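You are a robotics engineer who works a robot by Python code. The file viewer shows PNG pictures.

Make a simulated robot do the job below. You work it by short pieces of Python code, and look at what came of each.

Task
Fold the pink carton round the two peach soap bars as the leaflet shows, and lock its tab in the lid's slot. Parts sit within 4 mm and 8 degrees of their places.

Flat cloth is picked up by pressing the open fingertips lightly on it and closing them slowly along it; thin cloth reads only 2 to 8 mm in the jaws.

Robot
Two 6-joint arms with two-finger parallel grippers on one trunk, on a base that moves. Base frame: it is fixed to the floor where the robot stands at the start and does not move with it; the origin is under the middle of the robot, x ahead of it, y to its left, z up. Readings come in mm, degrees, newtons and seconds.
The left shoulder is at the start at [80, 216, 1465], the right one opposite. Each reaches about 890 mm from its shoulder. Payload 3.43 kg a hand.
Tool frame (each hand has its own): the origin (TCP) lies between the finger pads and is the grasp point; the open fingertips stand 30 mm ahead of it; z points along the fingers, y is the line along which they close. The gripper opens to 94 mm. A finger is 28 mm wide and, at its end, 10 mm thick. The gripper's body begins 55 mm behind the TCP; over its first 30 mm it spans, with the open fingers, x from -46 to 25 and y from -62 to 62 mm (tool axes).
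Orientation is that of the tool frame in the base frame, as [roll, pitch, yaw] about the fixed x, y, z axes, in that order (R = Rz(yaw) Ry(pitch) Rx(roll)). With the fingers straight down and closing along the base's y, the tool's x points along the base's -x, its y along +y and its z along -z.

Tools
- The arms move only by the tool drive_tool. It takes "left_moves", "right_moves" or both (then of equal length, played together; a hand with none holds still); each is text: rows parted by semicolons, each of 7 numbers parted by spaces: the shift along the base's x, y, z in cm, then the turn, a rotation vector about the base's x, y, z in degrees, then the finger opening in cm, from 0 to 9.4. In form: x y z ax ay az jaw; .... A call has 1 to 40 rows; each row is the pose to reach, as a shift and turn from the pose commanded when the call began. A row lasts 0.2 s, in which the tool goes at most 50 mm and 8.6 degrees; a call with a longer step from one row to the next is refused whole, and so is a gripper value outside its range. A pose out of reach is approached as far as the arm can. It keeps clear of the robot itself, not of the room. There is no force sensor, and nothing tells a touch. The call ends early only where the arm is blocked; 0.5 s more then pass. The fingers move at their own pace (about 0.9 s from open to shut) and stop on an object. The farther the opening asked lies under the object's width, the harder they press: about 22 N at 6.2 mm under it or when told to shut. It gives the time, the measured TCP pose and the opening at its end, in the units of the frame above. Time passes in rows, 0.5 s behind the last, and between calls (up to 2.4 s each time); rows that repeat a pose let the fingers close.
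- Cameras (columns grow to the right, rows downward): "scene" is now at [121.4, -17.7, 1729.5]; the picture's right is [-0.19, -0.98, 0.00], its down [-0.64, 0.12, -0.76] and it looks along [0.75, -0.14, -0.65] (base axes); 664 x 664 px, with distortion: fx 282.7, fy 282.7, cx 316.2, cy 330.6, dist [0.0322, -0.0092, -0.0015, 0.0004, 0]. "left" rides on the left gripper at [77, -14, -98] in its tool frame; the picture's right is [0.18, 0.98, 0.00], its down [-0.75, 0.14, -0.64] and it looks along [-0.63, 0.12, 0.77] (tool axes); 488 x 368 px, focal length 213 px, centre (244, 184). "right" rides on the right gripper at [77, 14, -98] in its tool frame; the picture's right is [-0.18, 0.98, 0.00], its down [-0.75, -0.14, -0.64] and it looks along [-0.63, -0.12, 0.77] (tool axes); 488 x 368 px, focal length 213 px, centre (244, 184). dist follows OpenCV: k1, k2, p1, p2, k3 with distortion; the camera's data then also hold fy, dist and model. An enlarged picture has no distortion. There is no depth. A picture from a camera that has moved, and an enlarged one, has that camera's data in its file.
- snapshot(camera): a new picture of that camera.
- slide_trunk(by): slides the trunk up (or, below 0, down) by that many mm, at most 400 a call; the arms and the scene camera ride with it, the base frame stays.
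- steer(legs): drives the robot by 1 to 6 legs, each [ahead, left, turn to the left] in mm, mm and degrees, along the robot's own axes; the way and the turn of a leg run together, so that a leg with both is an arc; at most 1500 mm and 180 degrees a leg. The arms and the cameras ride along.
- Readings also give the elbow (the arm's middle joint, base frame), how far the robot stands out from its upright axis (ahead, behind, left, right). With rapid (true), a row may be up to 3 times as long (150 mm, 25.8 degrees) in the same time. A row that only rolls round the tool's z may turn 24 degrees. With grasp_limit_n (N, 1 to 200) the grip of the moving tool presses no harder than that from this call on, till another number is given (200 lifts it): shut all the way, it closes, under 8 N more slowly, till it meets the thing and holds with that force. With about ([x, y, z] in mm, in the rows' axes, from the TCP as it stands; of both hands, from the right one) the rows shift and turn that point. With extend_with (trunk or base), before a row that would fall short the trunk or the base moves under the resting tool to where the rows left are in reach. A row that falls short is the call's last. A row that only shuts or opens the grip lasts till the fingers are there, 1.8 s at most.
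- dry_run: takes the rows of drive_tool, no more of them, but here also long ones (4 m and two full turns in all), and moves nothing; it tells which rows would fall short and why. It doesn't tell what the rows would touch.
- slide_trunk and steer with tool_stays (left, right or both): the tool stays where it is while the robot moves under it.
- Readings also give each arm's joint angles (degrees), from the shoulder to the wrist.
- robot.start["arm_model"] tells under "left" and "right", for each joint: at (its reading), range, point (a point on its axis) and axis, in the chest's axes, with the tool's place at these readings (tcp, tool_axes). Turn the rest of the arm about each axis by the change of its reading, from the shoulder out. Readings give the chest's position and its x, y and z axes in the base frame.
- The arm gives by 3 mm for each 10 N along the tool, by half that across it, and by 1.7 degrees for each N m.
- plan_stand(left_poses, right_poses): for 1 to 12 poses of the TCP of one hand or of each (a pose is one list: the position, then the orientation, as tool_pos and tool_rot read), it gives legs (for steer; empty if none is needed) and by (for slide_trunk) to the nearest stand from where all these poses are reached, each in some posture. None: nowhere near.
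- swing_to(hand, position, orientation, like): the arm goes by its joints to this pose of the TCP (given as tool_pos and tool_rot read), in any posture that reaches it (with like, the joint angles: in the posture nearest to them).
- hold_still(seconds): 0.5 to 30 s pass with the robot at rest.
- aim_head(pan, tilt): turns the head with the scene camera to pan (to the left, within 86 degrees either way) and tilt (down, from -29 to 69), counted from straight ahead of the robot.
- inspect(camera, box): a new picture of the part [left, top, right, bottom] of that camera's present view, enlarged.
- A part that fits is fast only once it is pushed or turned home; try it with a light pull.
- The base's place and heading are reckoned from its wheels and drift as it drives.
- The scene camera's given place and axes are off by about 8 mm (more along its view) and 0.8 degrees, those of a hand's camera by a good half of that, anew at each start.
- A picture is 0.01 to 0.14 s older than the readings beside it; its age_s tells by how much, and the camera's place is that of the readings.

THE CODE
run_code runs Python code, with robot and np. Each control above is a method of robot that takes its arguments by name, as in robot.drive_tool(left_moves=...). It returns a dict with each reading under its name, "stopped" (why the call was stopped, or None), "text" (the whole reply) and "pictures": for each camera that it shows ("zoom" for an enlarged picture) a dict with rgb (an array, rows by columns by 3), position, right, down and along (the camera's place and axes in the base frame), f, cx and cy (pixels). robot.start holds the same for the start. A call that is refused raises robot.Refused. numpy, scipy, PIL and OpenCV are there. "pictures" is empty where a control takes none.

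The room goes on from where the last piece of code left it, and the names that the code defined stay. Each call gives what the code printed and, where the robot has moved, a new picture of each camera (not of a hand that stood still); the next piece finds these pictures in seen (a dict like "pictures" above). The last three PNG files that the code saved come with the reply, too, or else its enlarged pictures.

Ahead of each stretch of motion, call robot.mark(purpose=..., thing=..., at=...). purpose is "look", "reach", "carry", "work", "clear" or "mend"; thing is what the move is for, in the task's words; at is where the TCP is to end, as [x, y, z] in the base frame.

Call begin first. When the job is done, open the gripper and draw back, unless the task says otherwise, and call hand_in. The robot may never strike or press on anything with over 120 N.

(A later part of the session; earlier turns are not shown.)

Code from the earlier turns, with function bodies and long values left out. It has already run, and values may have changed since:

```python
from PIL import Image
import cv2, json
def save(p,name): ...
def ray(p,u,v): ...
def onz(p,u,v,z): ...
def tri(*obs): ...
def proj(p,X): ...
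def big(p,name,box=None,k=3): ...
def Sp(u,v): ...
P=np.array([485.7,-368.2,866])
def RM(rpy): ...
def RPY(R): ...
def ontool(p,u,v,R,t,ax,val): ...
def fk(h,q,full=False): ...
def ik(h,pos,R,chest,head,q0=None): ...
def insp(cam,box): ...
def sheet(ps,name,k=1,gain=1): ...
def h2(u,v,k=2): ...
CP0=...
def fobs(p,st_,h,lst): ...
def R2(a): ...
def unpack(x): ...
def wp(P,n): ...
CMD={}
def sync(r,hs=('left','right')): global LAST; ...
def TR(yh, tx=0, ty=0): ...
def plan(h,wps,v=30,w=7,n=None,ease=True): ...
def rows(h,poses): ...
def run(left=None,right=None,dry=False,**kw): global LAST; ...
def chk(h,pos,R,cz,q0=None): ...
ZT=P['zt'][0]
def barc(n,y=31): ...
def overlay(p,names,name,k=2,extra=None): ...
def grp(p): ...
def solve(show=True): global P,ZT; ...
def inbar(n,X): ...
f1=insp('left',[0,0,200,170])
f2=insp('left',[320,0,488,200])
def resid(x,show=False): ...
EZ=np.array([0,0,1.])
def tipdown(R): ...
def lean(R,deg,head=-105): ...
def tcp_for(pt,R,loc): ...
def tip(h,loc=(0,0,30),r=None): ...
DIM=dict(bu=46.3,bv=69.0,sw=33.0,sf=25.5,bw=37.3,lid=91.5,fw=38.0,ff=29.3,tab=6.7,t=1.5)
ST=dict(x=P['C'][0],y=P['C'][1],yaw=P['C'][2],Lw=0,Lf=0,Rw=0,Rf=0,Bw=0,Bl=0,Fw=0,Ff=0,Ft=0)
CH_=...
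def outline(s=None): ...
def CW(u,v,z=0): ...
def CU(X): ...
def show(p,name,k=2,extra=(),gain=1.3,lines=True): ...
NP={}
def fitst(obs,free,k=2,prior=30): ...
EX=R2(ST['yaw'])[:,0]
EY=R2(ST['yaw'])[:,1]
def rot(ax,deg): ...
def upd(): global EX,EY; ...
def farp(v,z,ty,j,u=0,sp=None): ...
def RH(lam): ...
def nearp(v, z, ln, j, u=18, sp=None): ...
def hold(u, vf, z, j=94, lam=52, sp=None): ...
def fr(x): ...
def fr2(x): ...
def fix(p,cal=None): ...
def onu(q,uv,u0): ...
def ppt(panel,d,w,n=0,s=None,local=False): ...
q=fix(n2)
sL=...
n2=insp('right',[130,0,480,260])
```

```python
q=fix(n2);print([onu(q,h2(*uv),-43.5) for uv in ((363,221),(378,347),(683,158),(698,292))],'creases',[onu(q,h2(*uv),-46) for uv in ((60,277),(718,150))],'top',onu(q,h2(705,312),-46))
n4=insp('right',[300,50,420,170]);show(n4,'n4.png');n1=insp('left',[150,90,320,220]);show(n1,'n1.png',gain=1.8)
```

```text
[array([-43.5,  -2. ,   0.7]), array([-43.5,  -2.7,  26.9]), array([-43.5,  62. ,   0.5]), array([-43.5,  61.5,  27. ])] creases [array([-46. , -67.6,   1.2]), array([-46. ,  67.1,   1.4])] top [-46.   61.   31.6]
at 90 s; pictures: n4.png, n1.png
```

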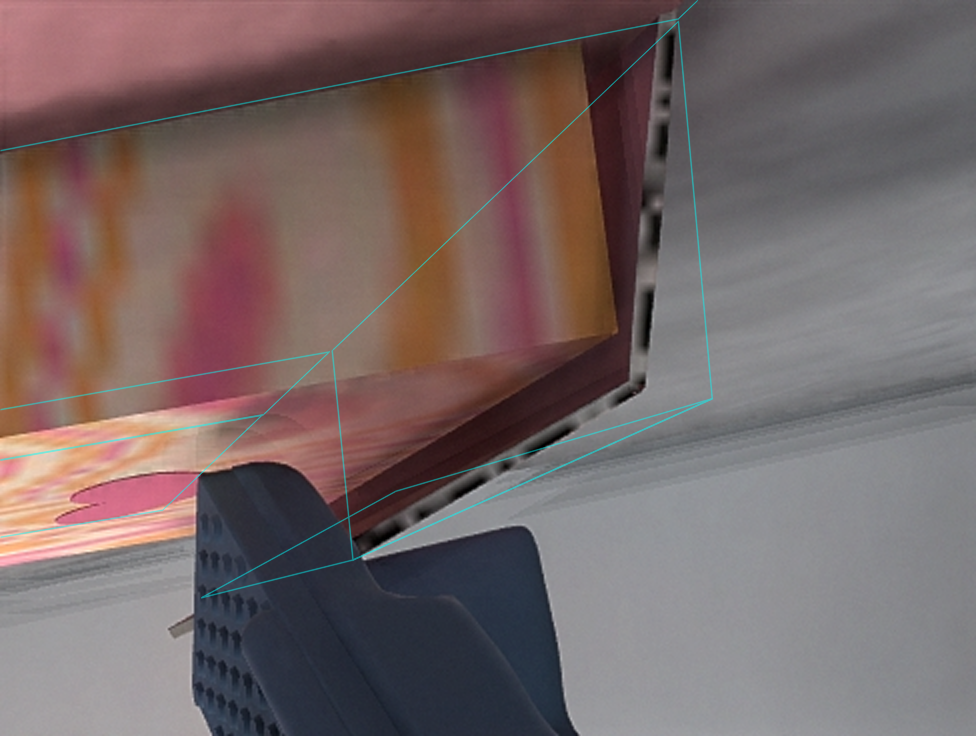

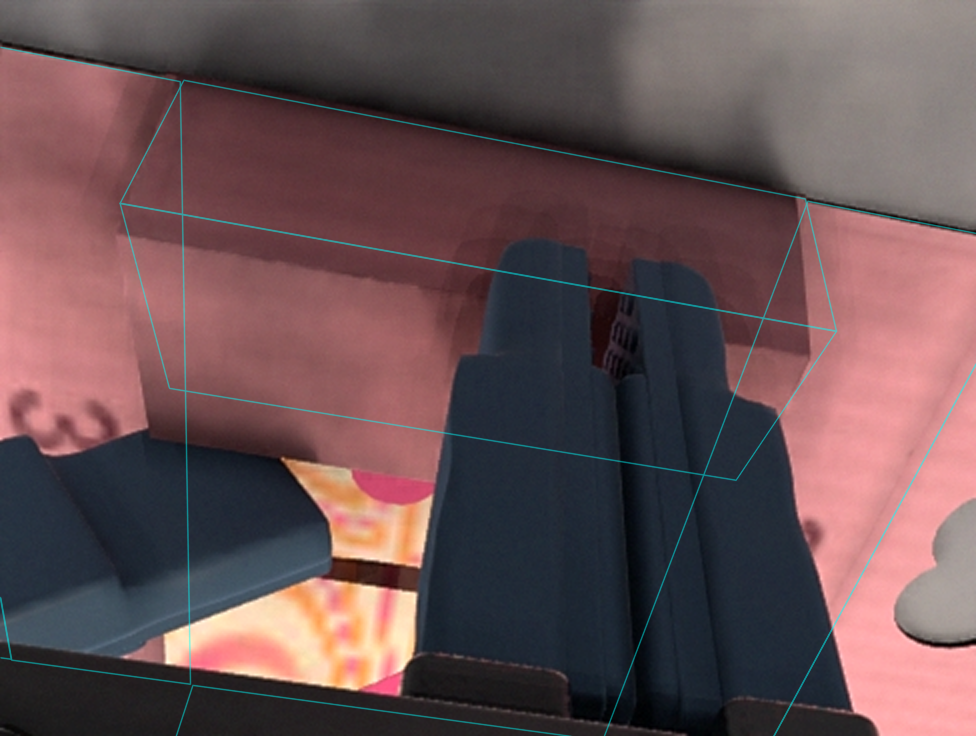

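```python
def ppt(panel,d,w,n=1,s=None,local=False):   # mid-plane hinges, 2 mm board; n=+1 printed face, -1 outer face
    s=s or ST
    if panel=='base': X=np.array([d,w,.5+n])
    else:
        names,dr,b,ls=CH_[panel[0]];r_=DIM[b];z=.5;a=0
        for nm,l in zip(names,ls):
            a+=np.radians(s[nm])
            if nm==panel: r_+=d*np.cos(a)-n*np.sin(a);z+=d*np.sin(a)+n*np.cos(a);break
            r_+=DIM[l]*np.cos(a);z+=DIM[l]*np.sin(a)
        X=np.array([dr[0]*r_+abs(dr[1])*w,dr[1]*r_+abs(dr[0])*w,z])
    return X if local else np.array([s['x'],s['y'],ZT])+R2(s['yaw'])@X
OFF=np.array([-.8,0,1.8]);OFFR=np.array([-.9,-.9,3.4])
sL=[nearp(v,z,2,4,u=15.7) for v,z in ((49,39),(51.5,38),(54,37),(55,36.3))]
sR=[hold(u,v,z) for u,v,z in ((-28.5,-68,33),(-29.5,-68.5,38),(-31,-68,45),(-32,-66.5,51),(-32,-64.5,54.5),(-32,-61.5,55),(-32,-58.5,54),(-32,-55,50.5),(-32,-53,46),(-32,-52,42))]
robot.mark(purpose='work',thing='far side flap of the pink carton',at=sR[-1][0].round().tolist())
r=run(left=sL,right=sR)
ST['Lw']=90;ST['Lf']=86;ST['Rw']=95;ST['Rf']=60
print(CU(tip('left',(-14,0,30))),CU(tip('right',(14,-47,30))))
n2=insp('right',[130,0,420,220]);show(n2,'n2.png');n1=insp('left',[120,80,320,220]);show(n1,'n1.png',gain=1.8)
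```

```text
10 rows t 92.9 stopped None chest z 1496.2
left [841.8, -139.1, 927.4] err [-2.7 -1.3  1.9] rot err [-0.3  0.2 -0.1] open 4.1 q [-8.3, -0.1, 0.0, 96.3, 0.5, -94.0, -11.0]
right [750.7, -168.9, 932.1] err [-1.3 -0.6  2.5] rot err [-0.4 -0.  -0.2] open 93.9 q [-21.5, 6.0, 0.0, 75.8, 48.3, -53.0, -69.5]
["left joints allow a turn about the tool's z of: [160.0, -180.0]", "right joints allow a turn about the tool's z of: [240.0, -100.0]"]
[14.7 52.8 36.5] [-32.5 -52.1  41.4]
at 93 s; pictures: scene, right, left, n2.png, n1.png
```

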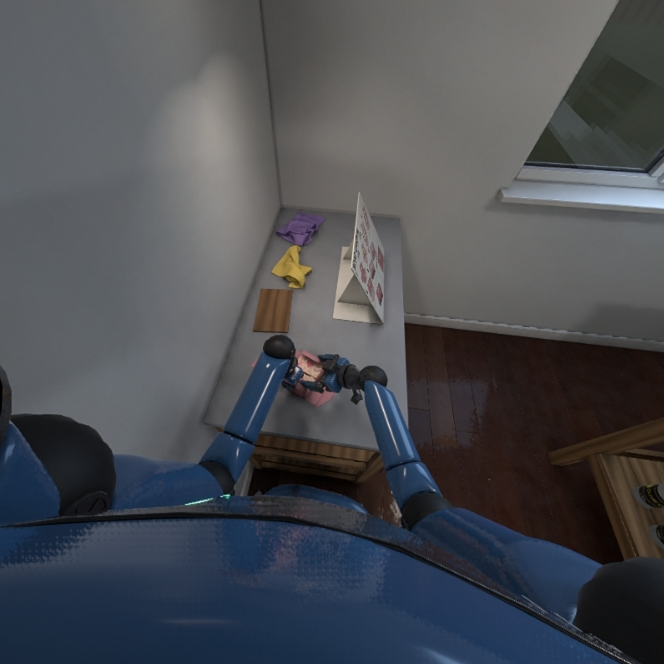

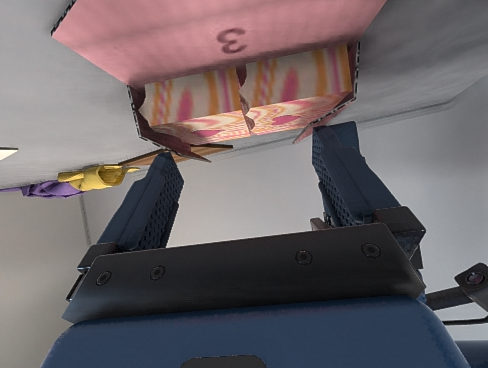

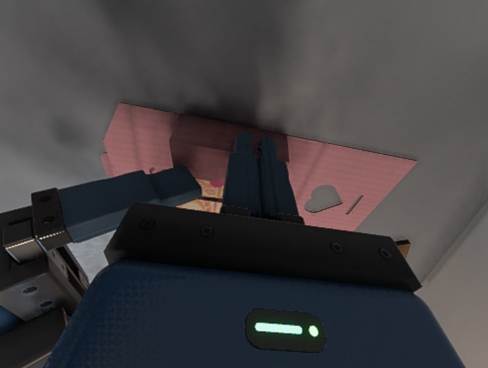

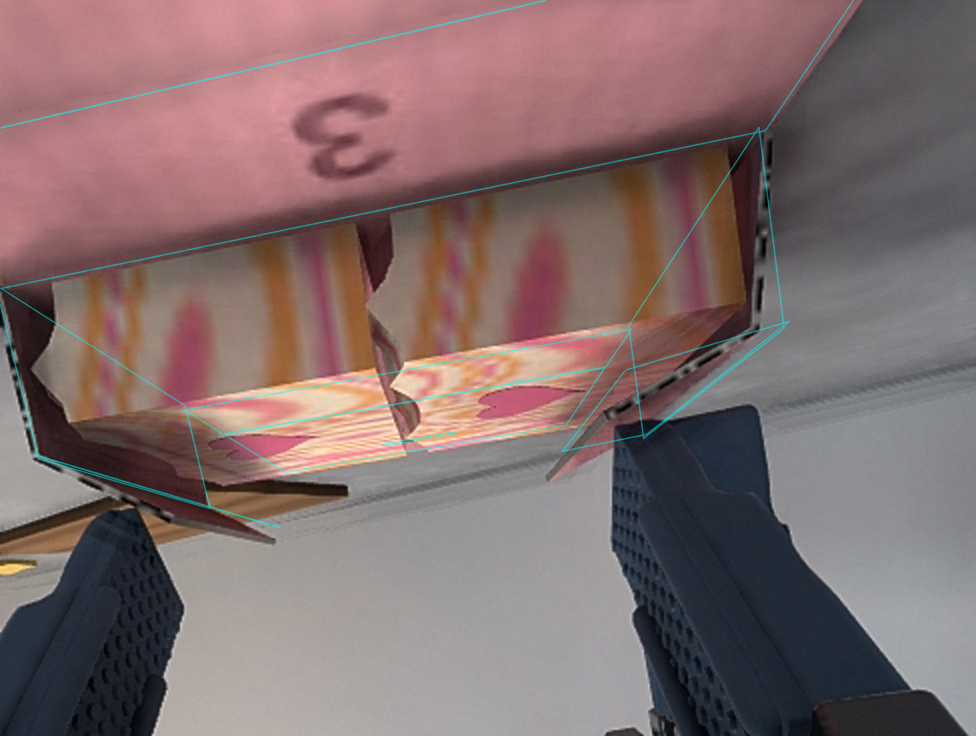

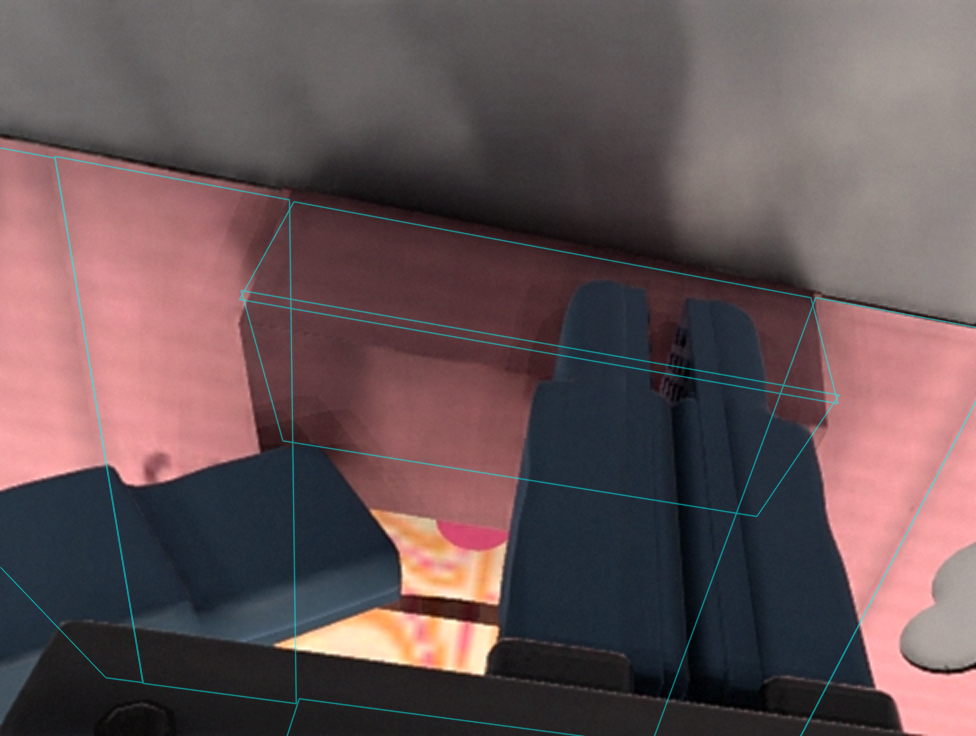

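```python
n3=insp('scene',[250,330,346,425])
fitst([(n1,{'bNL':(290,193),'bFL':(818,298)}),(n2,{'bNL':(767,134),('Lw',33,-45.8,-1):(760,334),('Lf',25.5,-39.8,-1):(610,420),('Lf',25.5,39.8,-1):(550,482),('Rw',33,-45.8,-1):(33,460),('Rf',25.5,39.8,-1):(274,544),('Rf',25.5,-39.8,-1):(172,523)})],['x','y','Lw','Lf','Rw','Rf']);upd()
q=fix(n2);print([onu(q,h2(*uv),-43.5) for uv in ((355,222),(378,372),(727,146),(744,302))],'crease',onu(q,h2(762,136),-46))
print(CU(tip('left',(-14,0,30))),CU(tip('right',(14,-47,30))),CU(tip('right',(14,47,30))))
show(n3,'n3.png');n4=insp('right',[270,70,380,170]);show(n4,'n4.png')
```

```text
{'x': 794.4, 'y': -189.6, 'yaw': -31.4, 'Lw': 100.3, 'Lf': 60.0, 'Rw': 95.9, 'Rf': 51.1, 'Bw': 0, 'Bl': 0, 'Fw': 0, 'Ff': 0, 'Ft': 0} res [ 0.4  0.8  0.1 -0.6 -0.  -0.6 -0.3 -0.6 -0.3  0.   0.6 -0.2  0.2  0.1  0.4 -0.  -0.6 -0.1]
[array([-43.5,  -0.5,   1. ]), array([-43.5,  -0.2,  27.9]), array([-43.5,  63.8,   1. ]), array([-43.5,  63.4,  27.2])] crease [-46.   68.4   1.8]
[14.1 52.6 36.5] [-33.2 -52.3  41.4] [-32.8  41.7  40.9]
at 93 s; pictures: n3.png, n4.png
```

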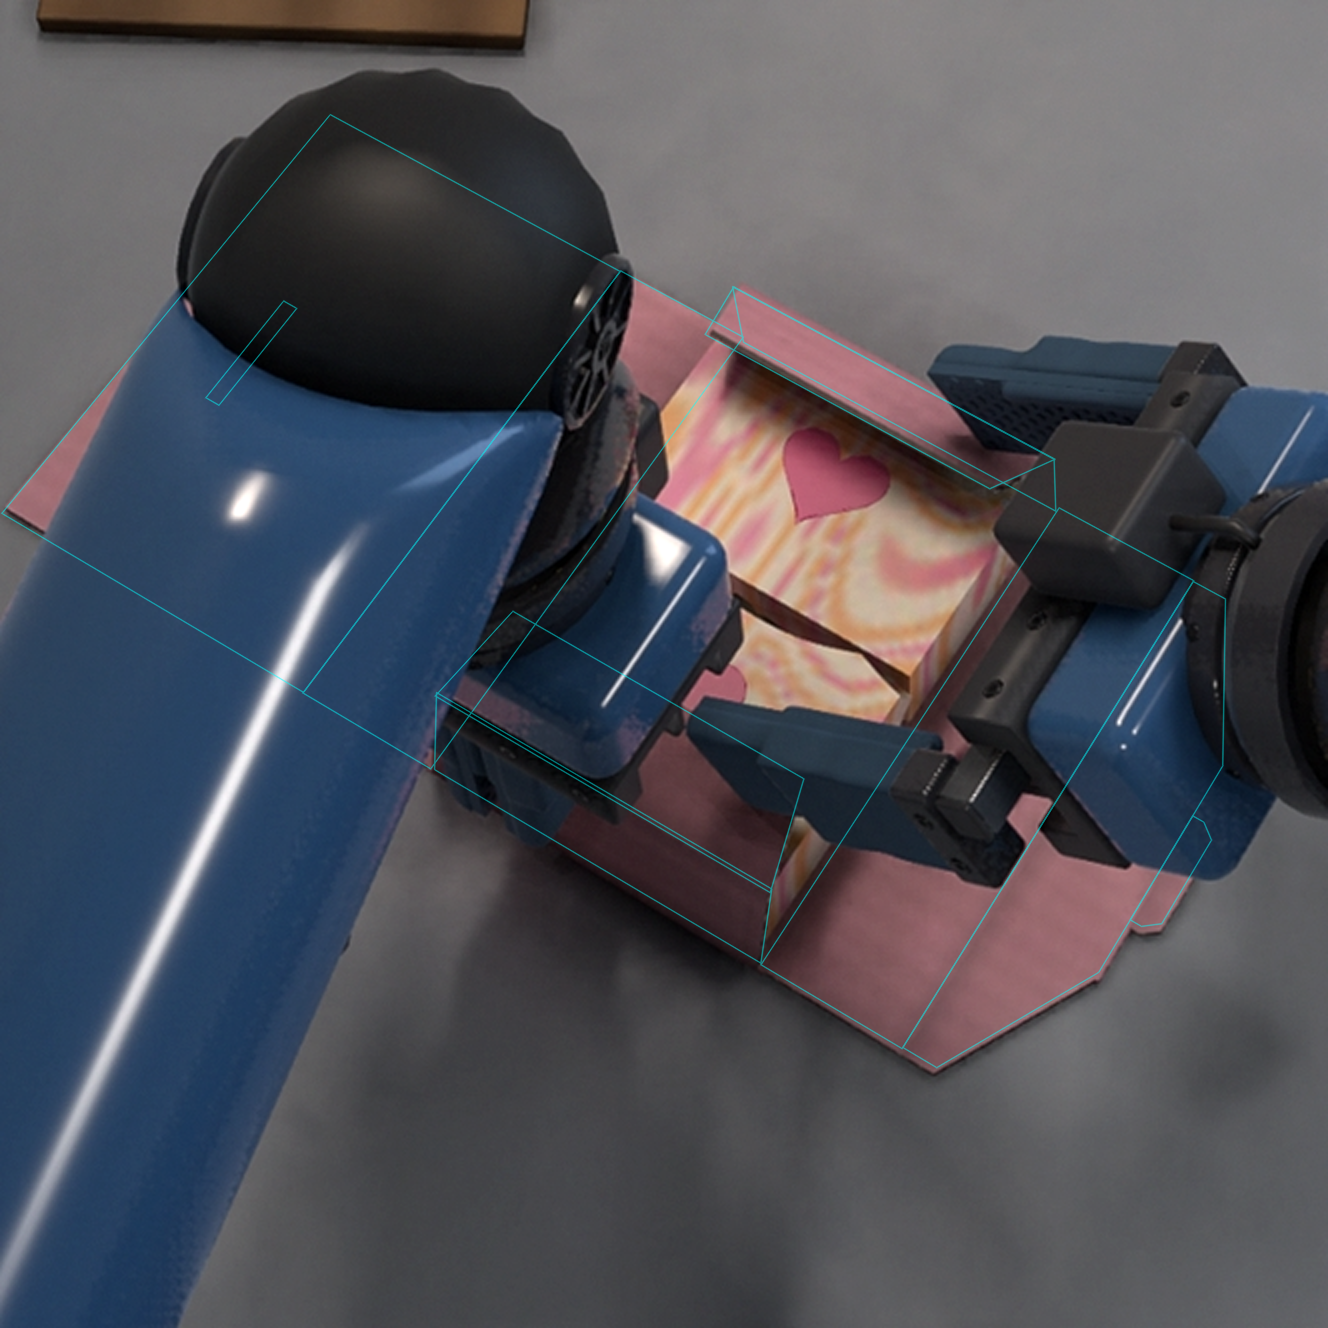

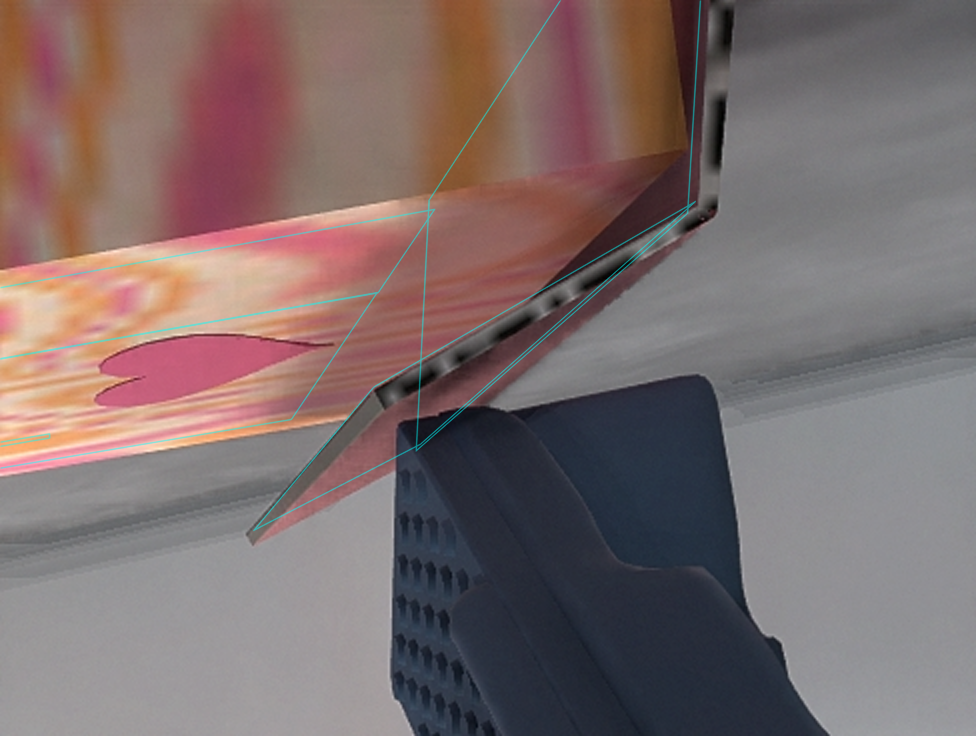

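```python
def rectify(p,Cp,ur,vr,k=6,z=1.5):
    q=fix(p);q['position']=q['position']+P.get(grp(p),0)
    U,V=np.meshgrid(np.arange(ur[0],ur[1],1/k),np.arange(vr[1],vr[0],-1/k))
    X=np.array([Cp[0],Cp[1],ZT])+np.stack([U,V,np.full_like(U,z)],-1)@R2(Cp[2]).T-q['position']
    a=X@q['along'];mx=(q['cx']+q['f']*(X@q['right'])/a).astype(np.float32);my=(q['cy']+q['f']*(X@q['down'])/a).astype(np.float32)
    return cv2.remap(p['rgb'],mx,my,cv2.INTER_CUBIC)
im=rectify(f1,P['C'],(40,180),(-30,70));im1=im.astype(float)
pink=(im1[...,0]-im1[...,1])>18
for v in (0,5,10,14,18,21):
    row=pink[int((70-v)*6)];tr=np.where(np.diff(row.astype(int))!=0)[0]/6+40;print(v,tr)
prof=im1[int((70-50)*6):int((70-30)*6),:,0].mean(0);print('lid creases',[40+(a+np.argmin(cv2.GaussianBlur(prof[None],(0,0),4)[0][a:b]))/6 for a,b in ((6,100),(200,330))])
im2=rectify(f2,P['C'],(-125,-30),(-70,30));prof=im2[int((30+25)*6):int((30+50)*6),:,0].astype(float).mean(0)
print('front creases',[-125+(a+np.argmin(cv2.GaussianBlur(prof[None],(0,0),4)[0][a:b]))/6 for a,b in ((200,300),(420,540))])
pk=(im2[...,0].astype(float)-im2[...,1])>18
for v in (0,-12,-14,-20): print(v,np.where(np.diff(pk[int((30-v)*6)].astype(int))!=0)[0]/6-125)
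print({k:np.round(P[k],1).tolist() for k in CP0})
Image.fromarray(np.clip(np.hstack([im2,im])*1.4,0,255).astype(np.uint8)).save('rect.png')
```

```text
0 [ 98.8 135.5 147.7 151.7 163.3]
5 [ 96.  131.3 147.7 151.7 165.8]
10 [ 95.2 126.3 147.8 151.7 168.3]
14 [ 96.  122.3 147.8 151.7 170.3]
18 [ 98.2 118.3 172.2]
21 [101.8 114.7 173.7]
lid creases [np.float64(53.333333333333336), np.float64(73.33333333333334)]
front creases [np.float64(-85.0), np.float64(-47.66666666666667)]
0 [-120.5]
-12 [-120.3]
-14 [-117.8]
-20 [-113.7]
{'lid': [175.3, 68.5], 'bF': [46.0, 68.9], 'bN': [-46.5, 68.9], 'f2': [-93.3, 68.3], 'f3': [-113.7, 29.7], 'tab': [-114.2, 15.1], 'tab2': [-120.1, 12.0], 'sfar': [39.7, 127.4], 'snear': [-39.9, 127.2], 'slotf': [151.8, 16.5], 'slotn': [147.6, 16.4]}
at 93 s; pictures: rect.png
```

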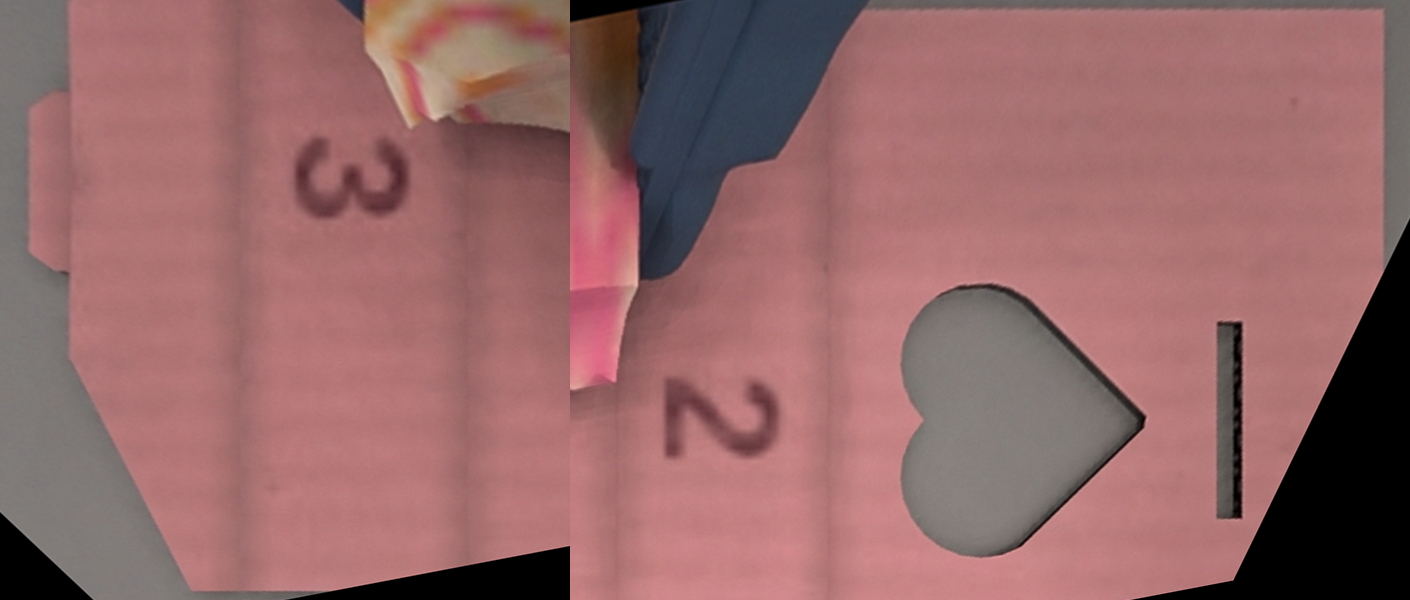

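```python
DIM.update(bu=47.5,bw=35.6,lid=92.3,fw=37.5,ff=28.6,tab=6.9,sw=33.3,sf=25.1)
for k,sg in (('L',1),('R',-1)):
    NP.update({'lid'+k:('Bl',92.3,68.5*sg),'f2'+k:('Ff',8.3,68.4*sg),'f3'+k:('Ff',28.6,29.8*sg),'tab2'+k:('Ft',6.8,12*sg),'sfar'+k:(k+'f',25.1,39.8),'snear'+k:(k+'f',25.1,-39.8),'slotf'+k:('Bl',68.7,16.4*sg),'slotn'+k:('Bl',64.5,16.4*sg)})
def outline(s=None):
    D=DIM;o=[];n=s_n
    def poly(pn,l): o.append([ppt(pn,d,w,n=n.get(pn,1),s=s) for d,w in l+l[:1]])
    for k in 'LR':
        poly(k+'w',[(0,-45.8),(D['sw'],-45.8),(D['sw'],45.8),(0,45.8)]);poly(k+'f',[(0,-45.8),(D['sf'],-39.8),(D['sf'],39.8),(0,45.8)])
    poly('Bw',[(0,-68.7),(D['bw'],-68.7),(D['bw'],68.7),(0,68.7)]);poly('Bl',[(0,-68.5),(D['lid'],-68.5),(D['lid'],68.5),(0,68.5)])
    poly('Bl',[(64.5,-16.4),(68.7,-16.4),(68.7,16.4),(64.5,16.4)]);poly('Bl',[(35.2,-18),(52.4,0),(35.2,18),(15.7,0)])
    poly('Fw',[(0,-68.7),(D['fw'],-68.7),(D['fw'],68.7),(0,68.7)]);poly('Ff',[(0,-68.4),(8.3,-68.4),(D['ff'],-29.8),(D['ff'],29.8),(8.3,68.4),(0,68.4)])
    poly('Ft',[(0,-15),(3,-15),(D['tab'],-12),(D['tab'],12),(3,15),(0,15)])
    return o
s_n={'Lw':-1,'Lf':-1,'Rw':-1,'Rf':-1}
OFFR=np.array([-1.1,-.7,3.8])
sR=[hold(-32,v,z) for v,z in ((-51.3,40.5),(-50,38.3),(-48.8,36.5),(-48,35.4))]
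robot.mark(purpose='work',thing='both side flaps of the pink carton',at=sR[-1][0].round().tolist())
r=run(right=sR)
OFF=np.array([-1.2,0,.5])
def lp(u,v,z,j,tx=0,ty=0,sp=None):  # left: midpoint between the fingertips; tx>0 leans the hand toward the lid's end (+u)
    R=rot(EY,tx)@TR(ST['yaw'],ty=ty);w=(tcp_for(CW(u,v,z),R,(0,0,30))-OFF,R,j);return w+((sp,) if sp else ())
pL=plan('left',[lp(19,68,50,4,ty=-2,sp=12),lp(55,55,58,30),lp(132,8,34,64),lp(149,0,7,64,sp=14)],v=32)
r=run(left=pL,dry=True)
if 'every row' in r['text']:
    robot.mark(purpose='reach',thing='lid of the pink carton',at=pL[-1][0].round().tolist())
    r=run(left=pL)
    ST.update(Lw=95,Lf=85,Rw=95,Rf=85)
    print(CU(tip('left',(0,0,30))),CU(tip('right',(14,-47,30))))
    n2=insp('right',[130,0,420,220]);show(n2,'n2.png');n1=insp('left',[130,40,370,220]);show(n1,'n1.png',gain=1.6);n3=insp('scene',[250,330,346,425]);show(n3,'n3.png')
```

```text
4 rows t 94.0 stopped None chest z 1496.2
right [753.6, -167.8, 924.7] err [-1.3 -2.6  2.1] rot err [-0.3 -0.2 -0.2] open 93.9 q [-22.0, 5.8, 0.0, 74.7, 48.9, -51.9, -70.1]
["right joints allow a turn about the tool's z of: [240.0, -100.0]"]
9 rows: every row is in reach
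9 rows t 97.0 stopped None chest z 1496.2
left [921.4, -267.3, 897.4] err [-1.4 -0.1 -0.6] rot err [-0.1  0.3 -0.1] open 69.7 q [6.2, 20.0, 0.0, 64.8, 0.3, -84.6, -25.6]
["left joints allow a turn about the tool's z of: [140.0, -190.0]"]
[148.8  -0.3   5.9] [-30.8 -49.5  33.3]
at 97 s; pictures: scene, right, left, n2.png, n1.png, n3.png
```

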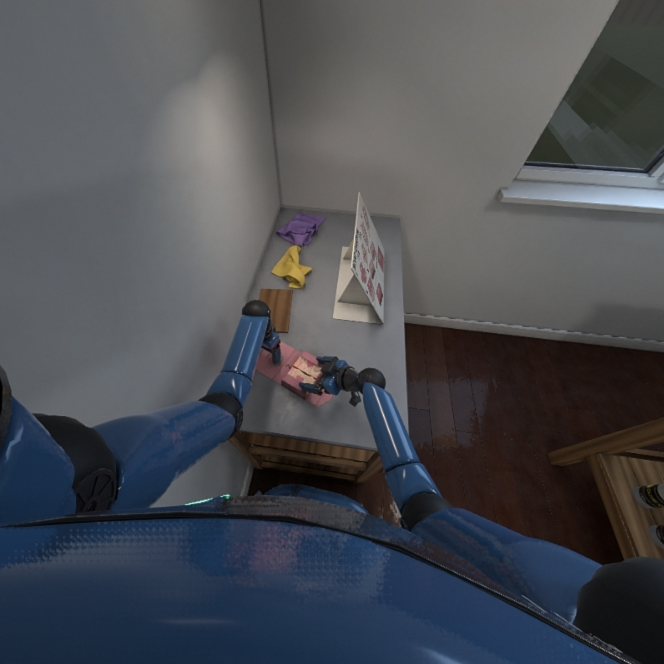

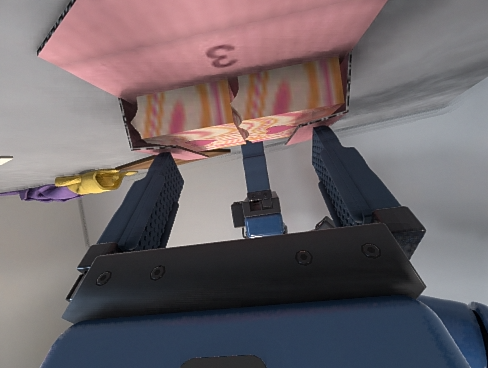

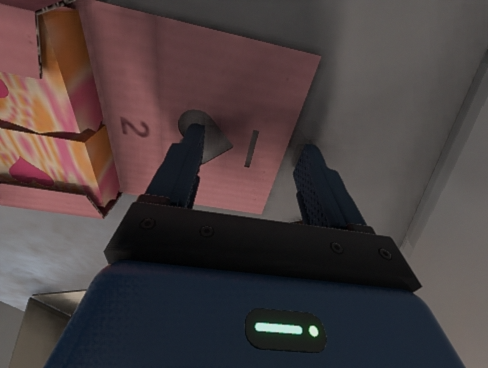

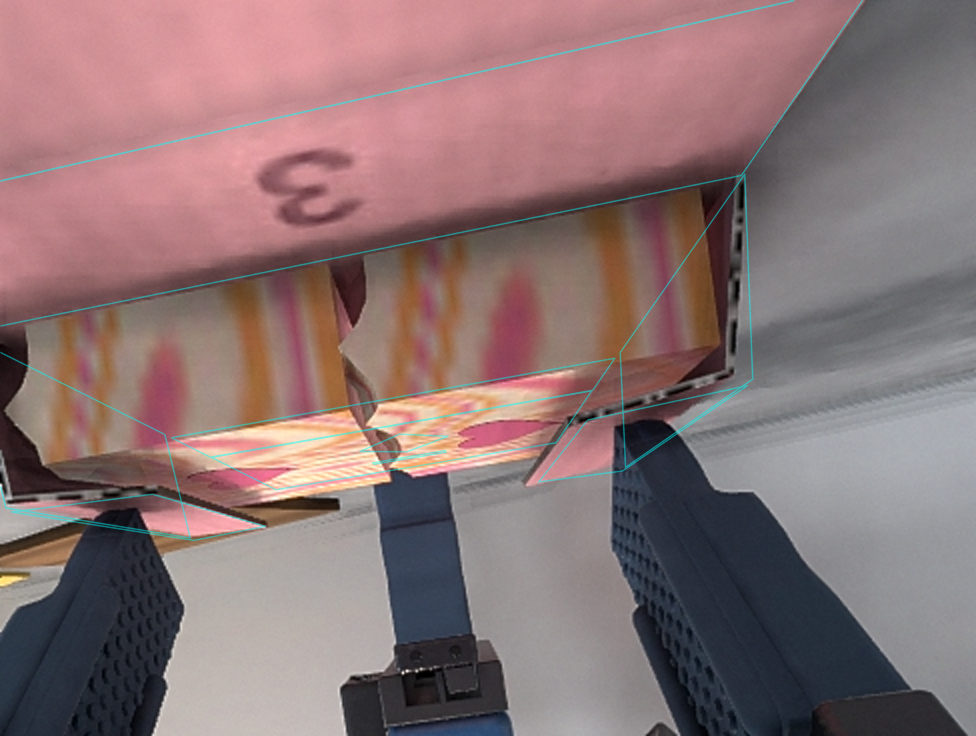

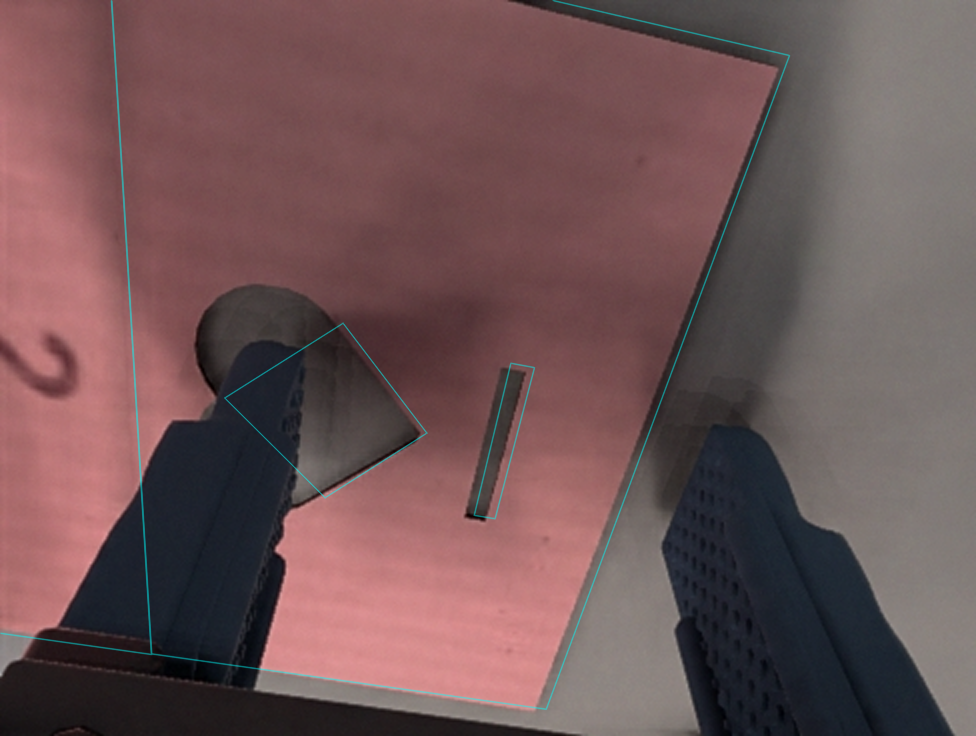

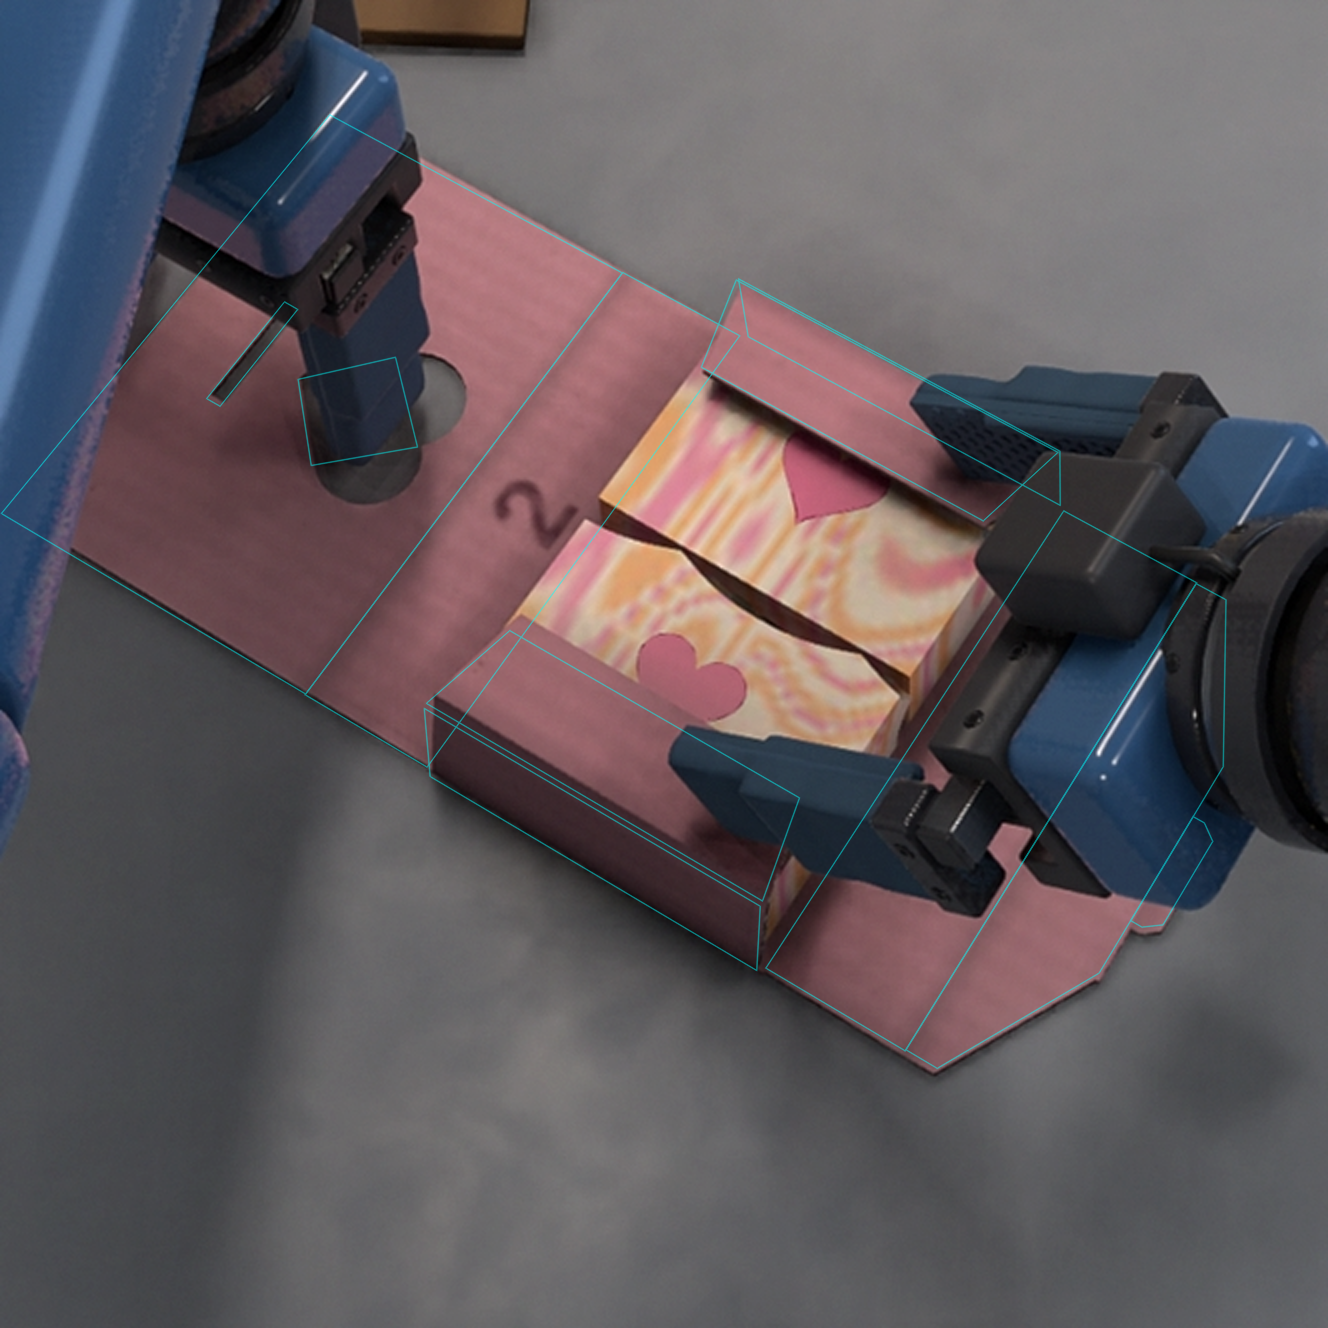

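```python
s0=dict(ST)
fitst([(n1,{'lidL':(778,68),'lidR':(537,710),'slotfL':(526,371),'slotnL':(501,367),'slotfR':(486,521),'slotnR':(464,518)})],['x','y','yaw']);print(CU(tip('left',(0,0,30))))
tl=CU(tip('left',(0,0,30)));ST.update(s0)
pc,Rc,_=CMD['left'];t=pc+(148.8-tl[0])*EX-tl[1]*EY;Rc=rot([0,1,0],-.25)@Rc
pL=[(t-[0,0,1],Rc,63),(t-[0,0,4],Rc,63),(t-[0,0,7],Rc,63),(t-[0,0,8.6],Rc,63),(t-[0,0,8.6],Rc,63)]
pr_,Rr_,_=CMD['right'];pR=[(pr_-[0,0,a]+EY*b,Rr_,94) for a,b in ((1,.2),(2.7,.5),(4.3,.8),(5.5,1),(5.5,1))]
r=run(left=pL,right=pR)
print(CU(tip('left',(0,0,30))),CU(tip('right',(14,-47,30))))
ST.update(Lw=95,Lf=98,Rw=95,Rf=98)
n2=insp('right',[105,0,385,210]);show(n2,'n2.png');n1=insp('left',[150,80,350,220]);show(n1,'n1.png',gain=1.8)
```

```text
{'x': 793.3, 'y': -188.8, 'yaw': -31.9, 'Lw': 95, 'Lf': 85, 'Rw': 95, 'Rf': 85, 'Bw': 0, 'Bl': 0, 'Fw': 0, 'Ff': 0, 'Ft': 0} res [ 0.2 -0.5 -0.2  0.4 -0.2  0.2  0.1  0.1 -0.1  0.2  0.2  0.1]
[150.2   0.9   5.9]
5 rows t 98.1 stopped None chest z 1496.3
left [920.9, -265.7, 890.4] err [-0.3  1.5  1. ] rot err [-0.2  0.  -0.1] open 63.3 q [5.8, 20.4, 0.0, 62.8, -0.2, -83.0, -25.1]
right [755.8, -165.2, 922.1] err [ 0.4 -0.8  5. ] rot err [-0.3 -0.4 -0.1] open 93.9 q [-22.2, 6.0, 0.0, 73.6, 49.6, -51.2, -70.9]
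["left joints allow a turn about the tool's z of: [140.0, -190.0]", "right joints allow a turn about the tool's z of: [240.0, -100.0]"]
[147.8   0.8  -1.1] [-30.5 -46.3  31.2]
at 98 s; pictures: scene, right, left, n2.png, n1.png
```

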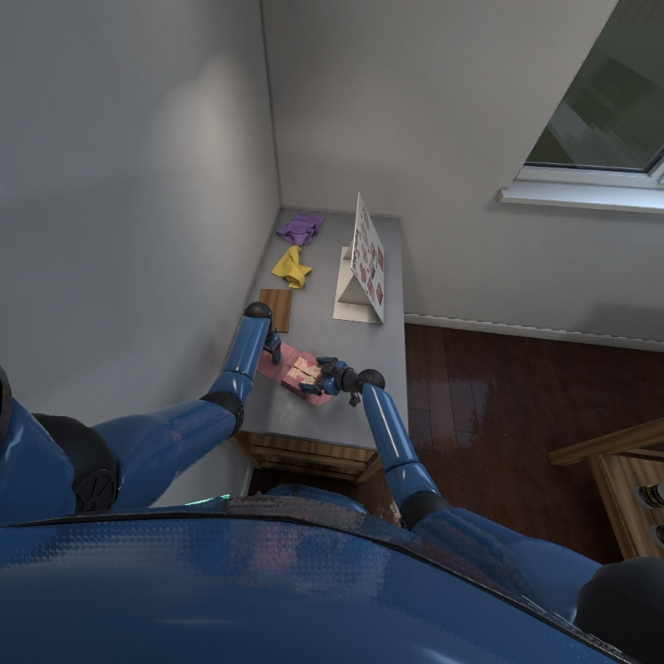

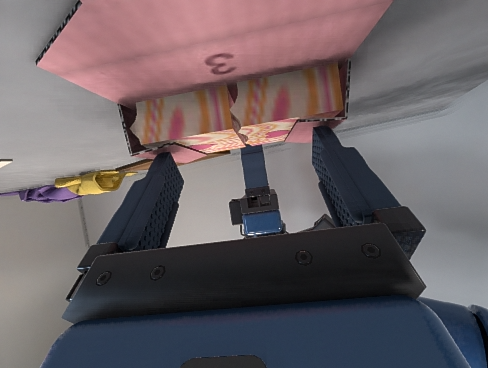

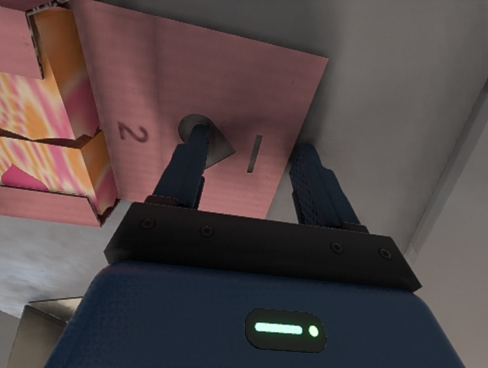

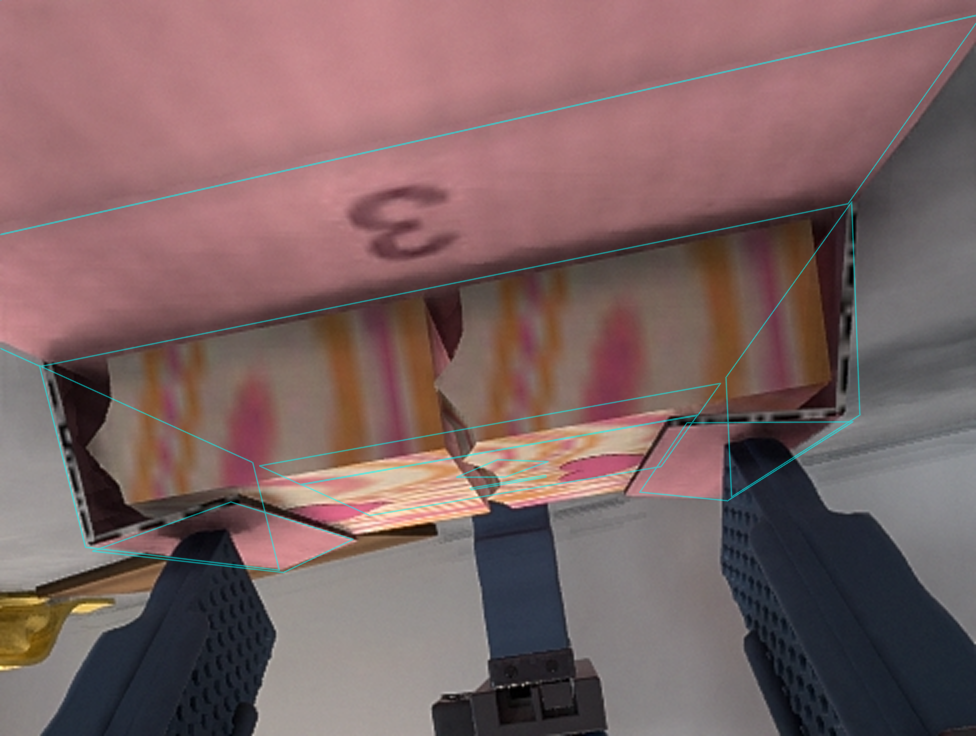

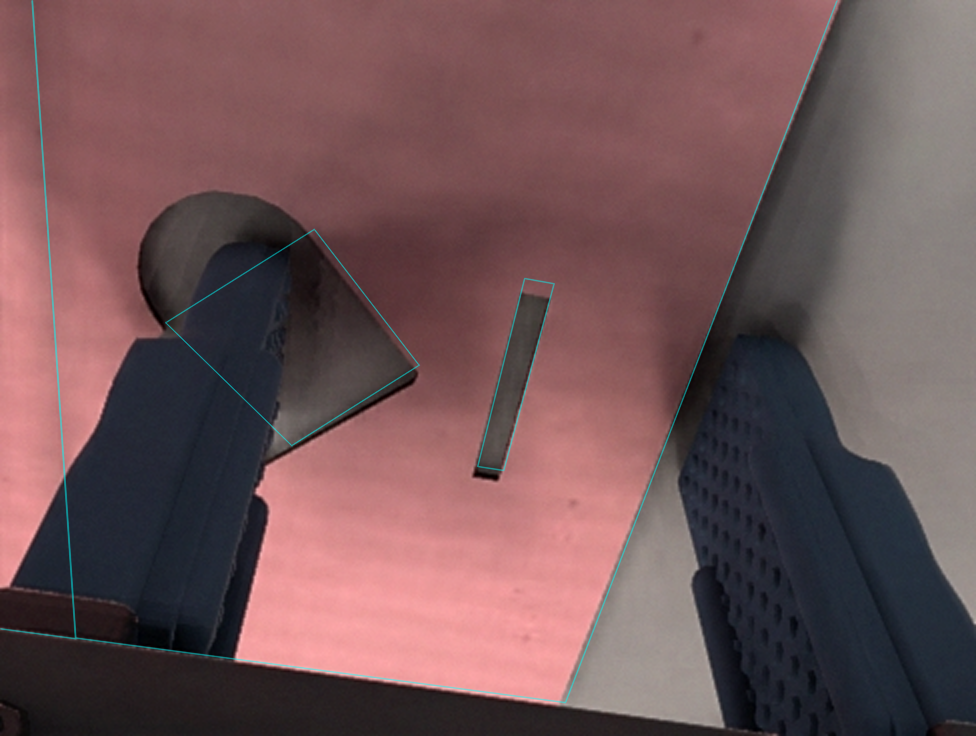

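```python
pc,Rc,_=CMD['left'];t=pc-2.2*EY
r=run(left=[(pc+[0,0,1.5]-1.2*EY,Rc,63),(t+[0,0,1.5],Rc,60),(t-[0,0,.3],Rc,58),(t-[0,0,.3],Rc,47.5)])
print(CU(tip('left',(0,0,30))))
n1=insp('left',[150,80,350,220]);show(n1,'n1.png',gain=1.8)
pc,Rc,_=CMD['left'];pc=pc+[0,0,1.6];piv=pc+Rc@np.array([0,0,30])-(148.9-47.5)*EX+1.0*EZ
pL=[(piv+rot(-EY,a)@(pc-piv),rot(-EY,a)@Rc,47.5) for a in (1.5,5,11,18,25,32,38,43,46)]
r=run(left=pL,dry=True)
```

```text
4 rows t 99.3 stopped None chest z 1496.2
left [919.8, -268.3, 889.8] err [-0.3  0.8  0.7] rot err [ 0.1  0.3 -0.4] open 52.4 q [5.8, 20.9, 0.0, 62.0, 0.0, -82.9, -25.6]
["left joints allow a turn about the tool's z of: [140.0, -190.0]"]
[148.   -1.9  -1.7]
9 rows: every row is in reach
at 99 s; pictures: scene, left, n1.png
```

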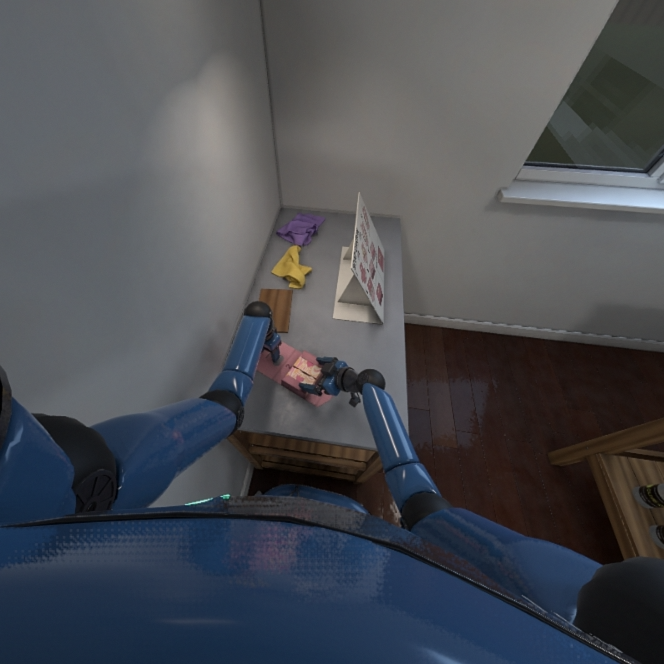

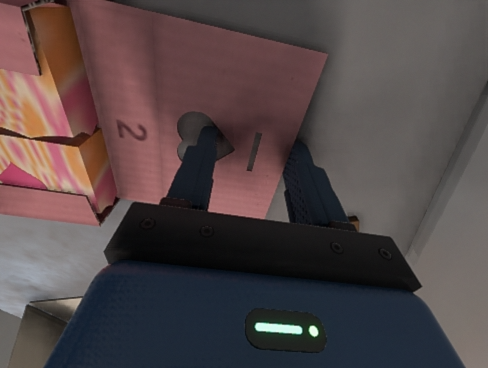

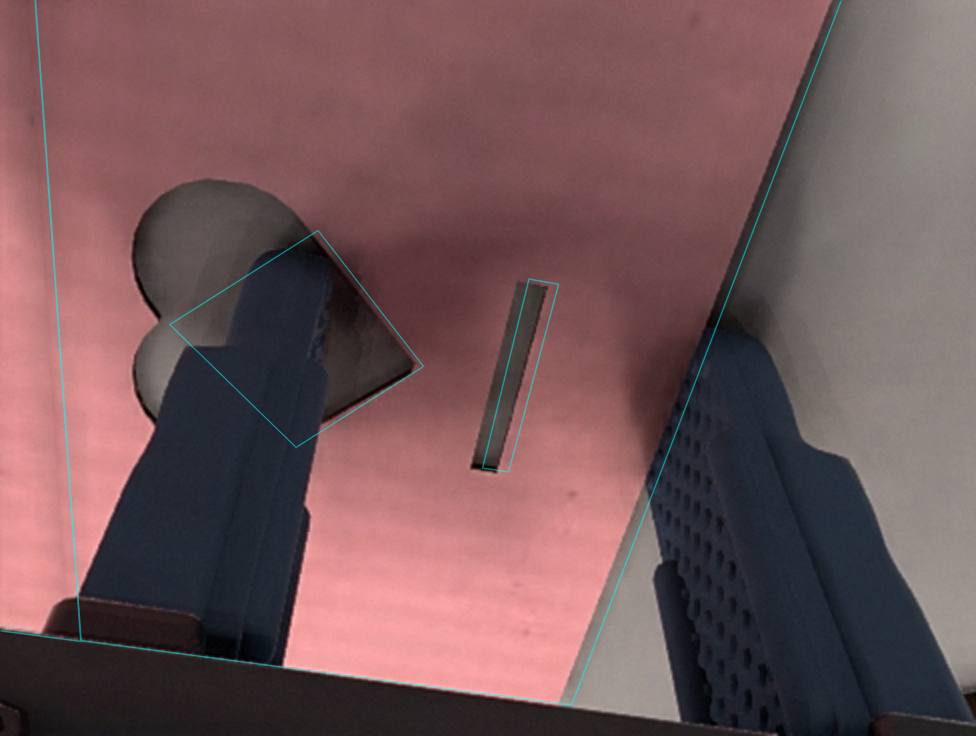

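```python
pr_,Rr_,_=CMD['right'];pR=[(pr_+[0,0,a],Rr_,94) for a in (1.5,3,4)]
robot.mark(purpose='work',thing='lid of the pink carton',at=pL[-1][0].round().tolist())
r=run(left=pL,right=pR)
ST['Bw']=46;ST.update(Lw=99,Lf=82,Rw=96,Rf=85)
n1=insp('left',[60,0,360,226]);show(n1,'n1.png',gain=1.5);n2=insp('right',[105,0,385,210]);show(n2,'n2.png')
```

```text
9 rows t 101.5 stopped None chest z 1495.6
left [875.7, -242.0, 954.0] err [-0.2  0.1 -0.7] rot err [-0.1 -0.2 -0.4] open 52.2 q [-19.2, 12.5, 0.0, 74.3, -46.5, -87.6, 2.1]
right [755.5, -164.3, 923.8] err [0.1 0.1 2.7] rot err [-0.1 -0.2 -0. ] open 93.9 q [-22.2, 5.7, 0.0, 74.5, 49.0, -51.7, -70.1]
["left joints allow a turn about the tool's z of: [170.0, -170.0]", "right joints allow a turn about the tool's z of: [130.0, -100.0]"]
at 102 s; pictures: scene, left, n1.png, n2.png
```

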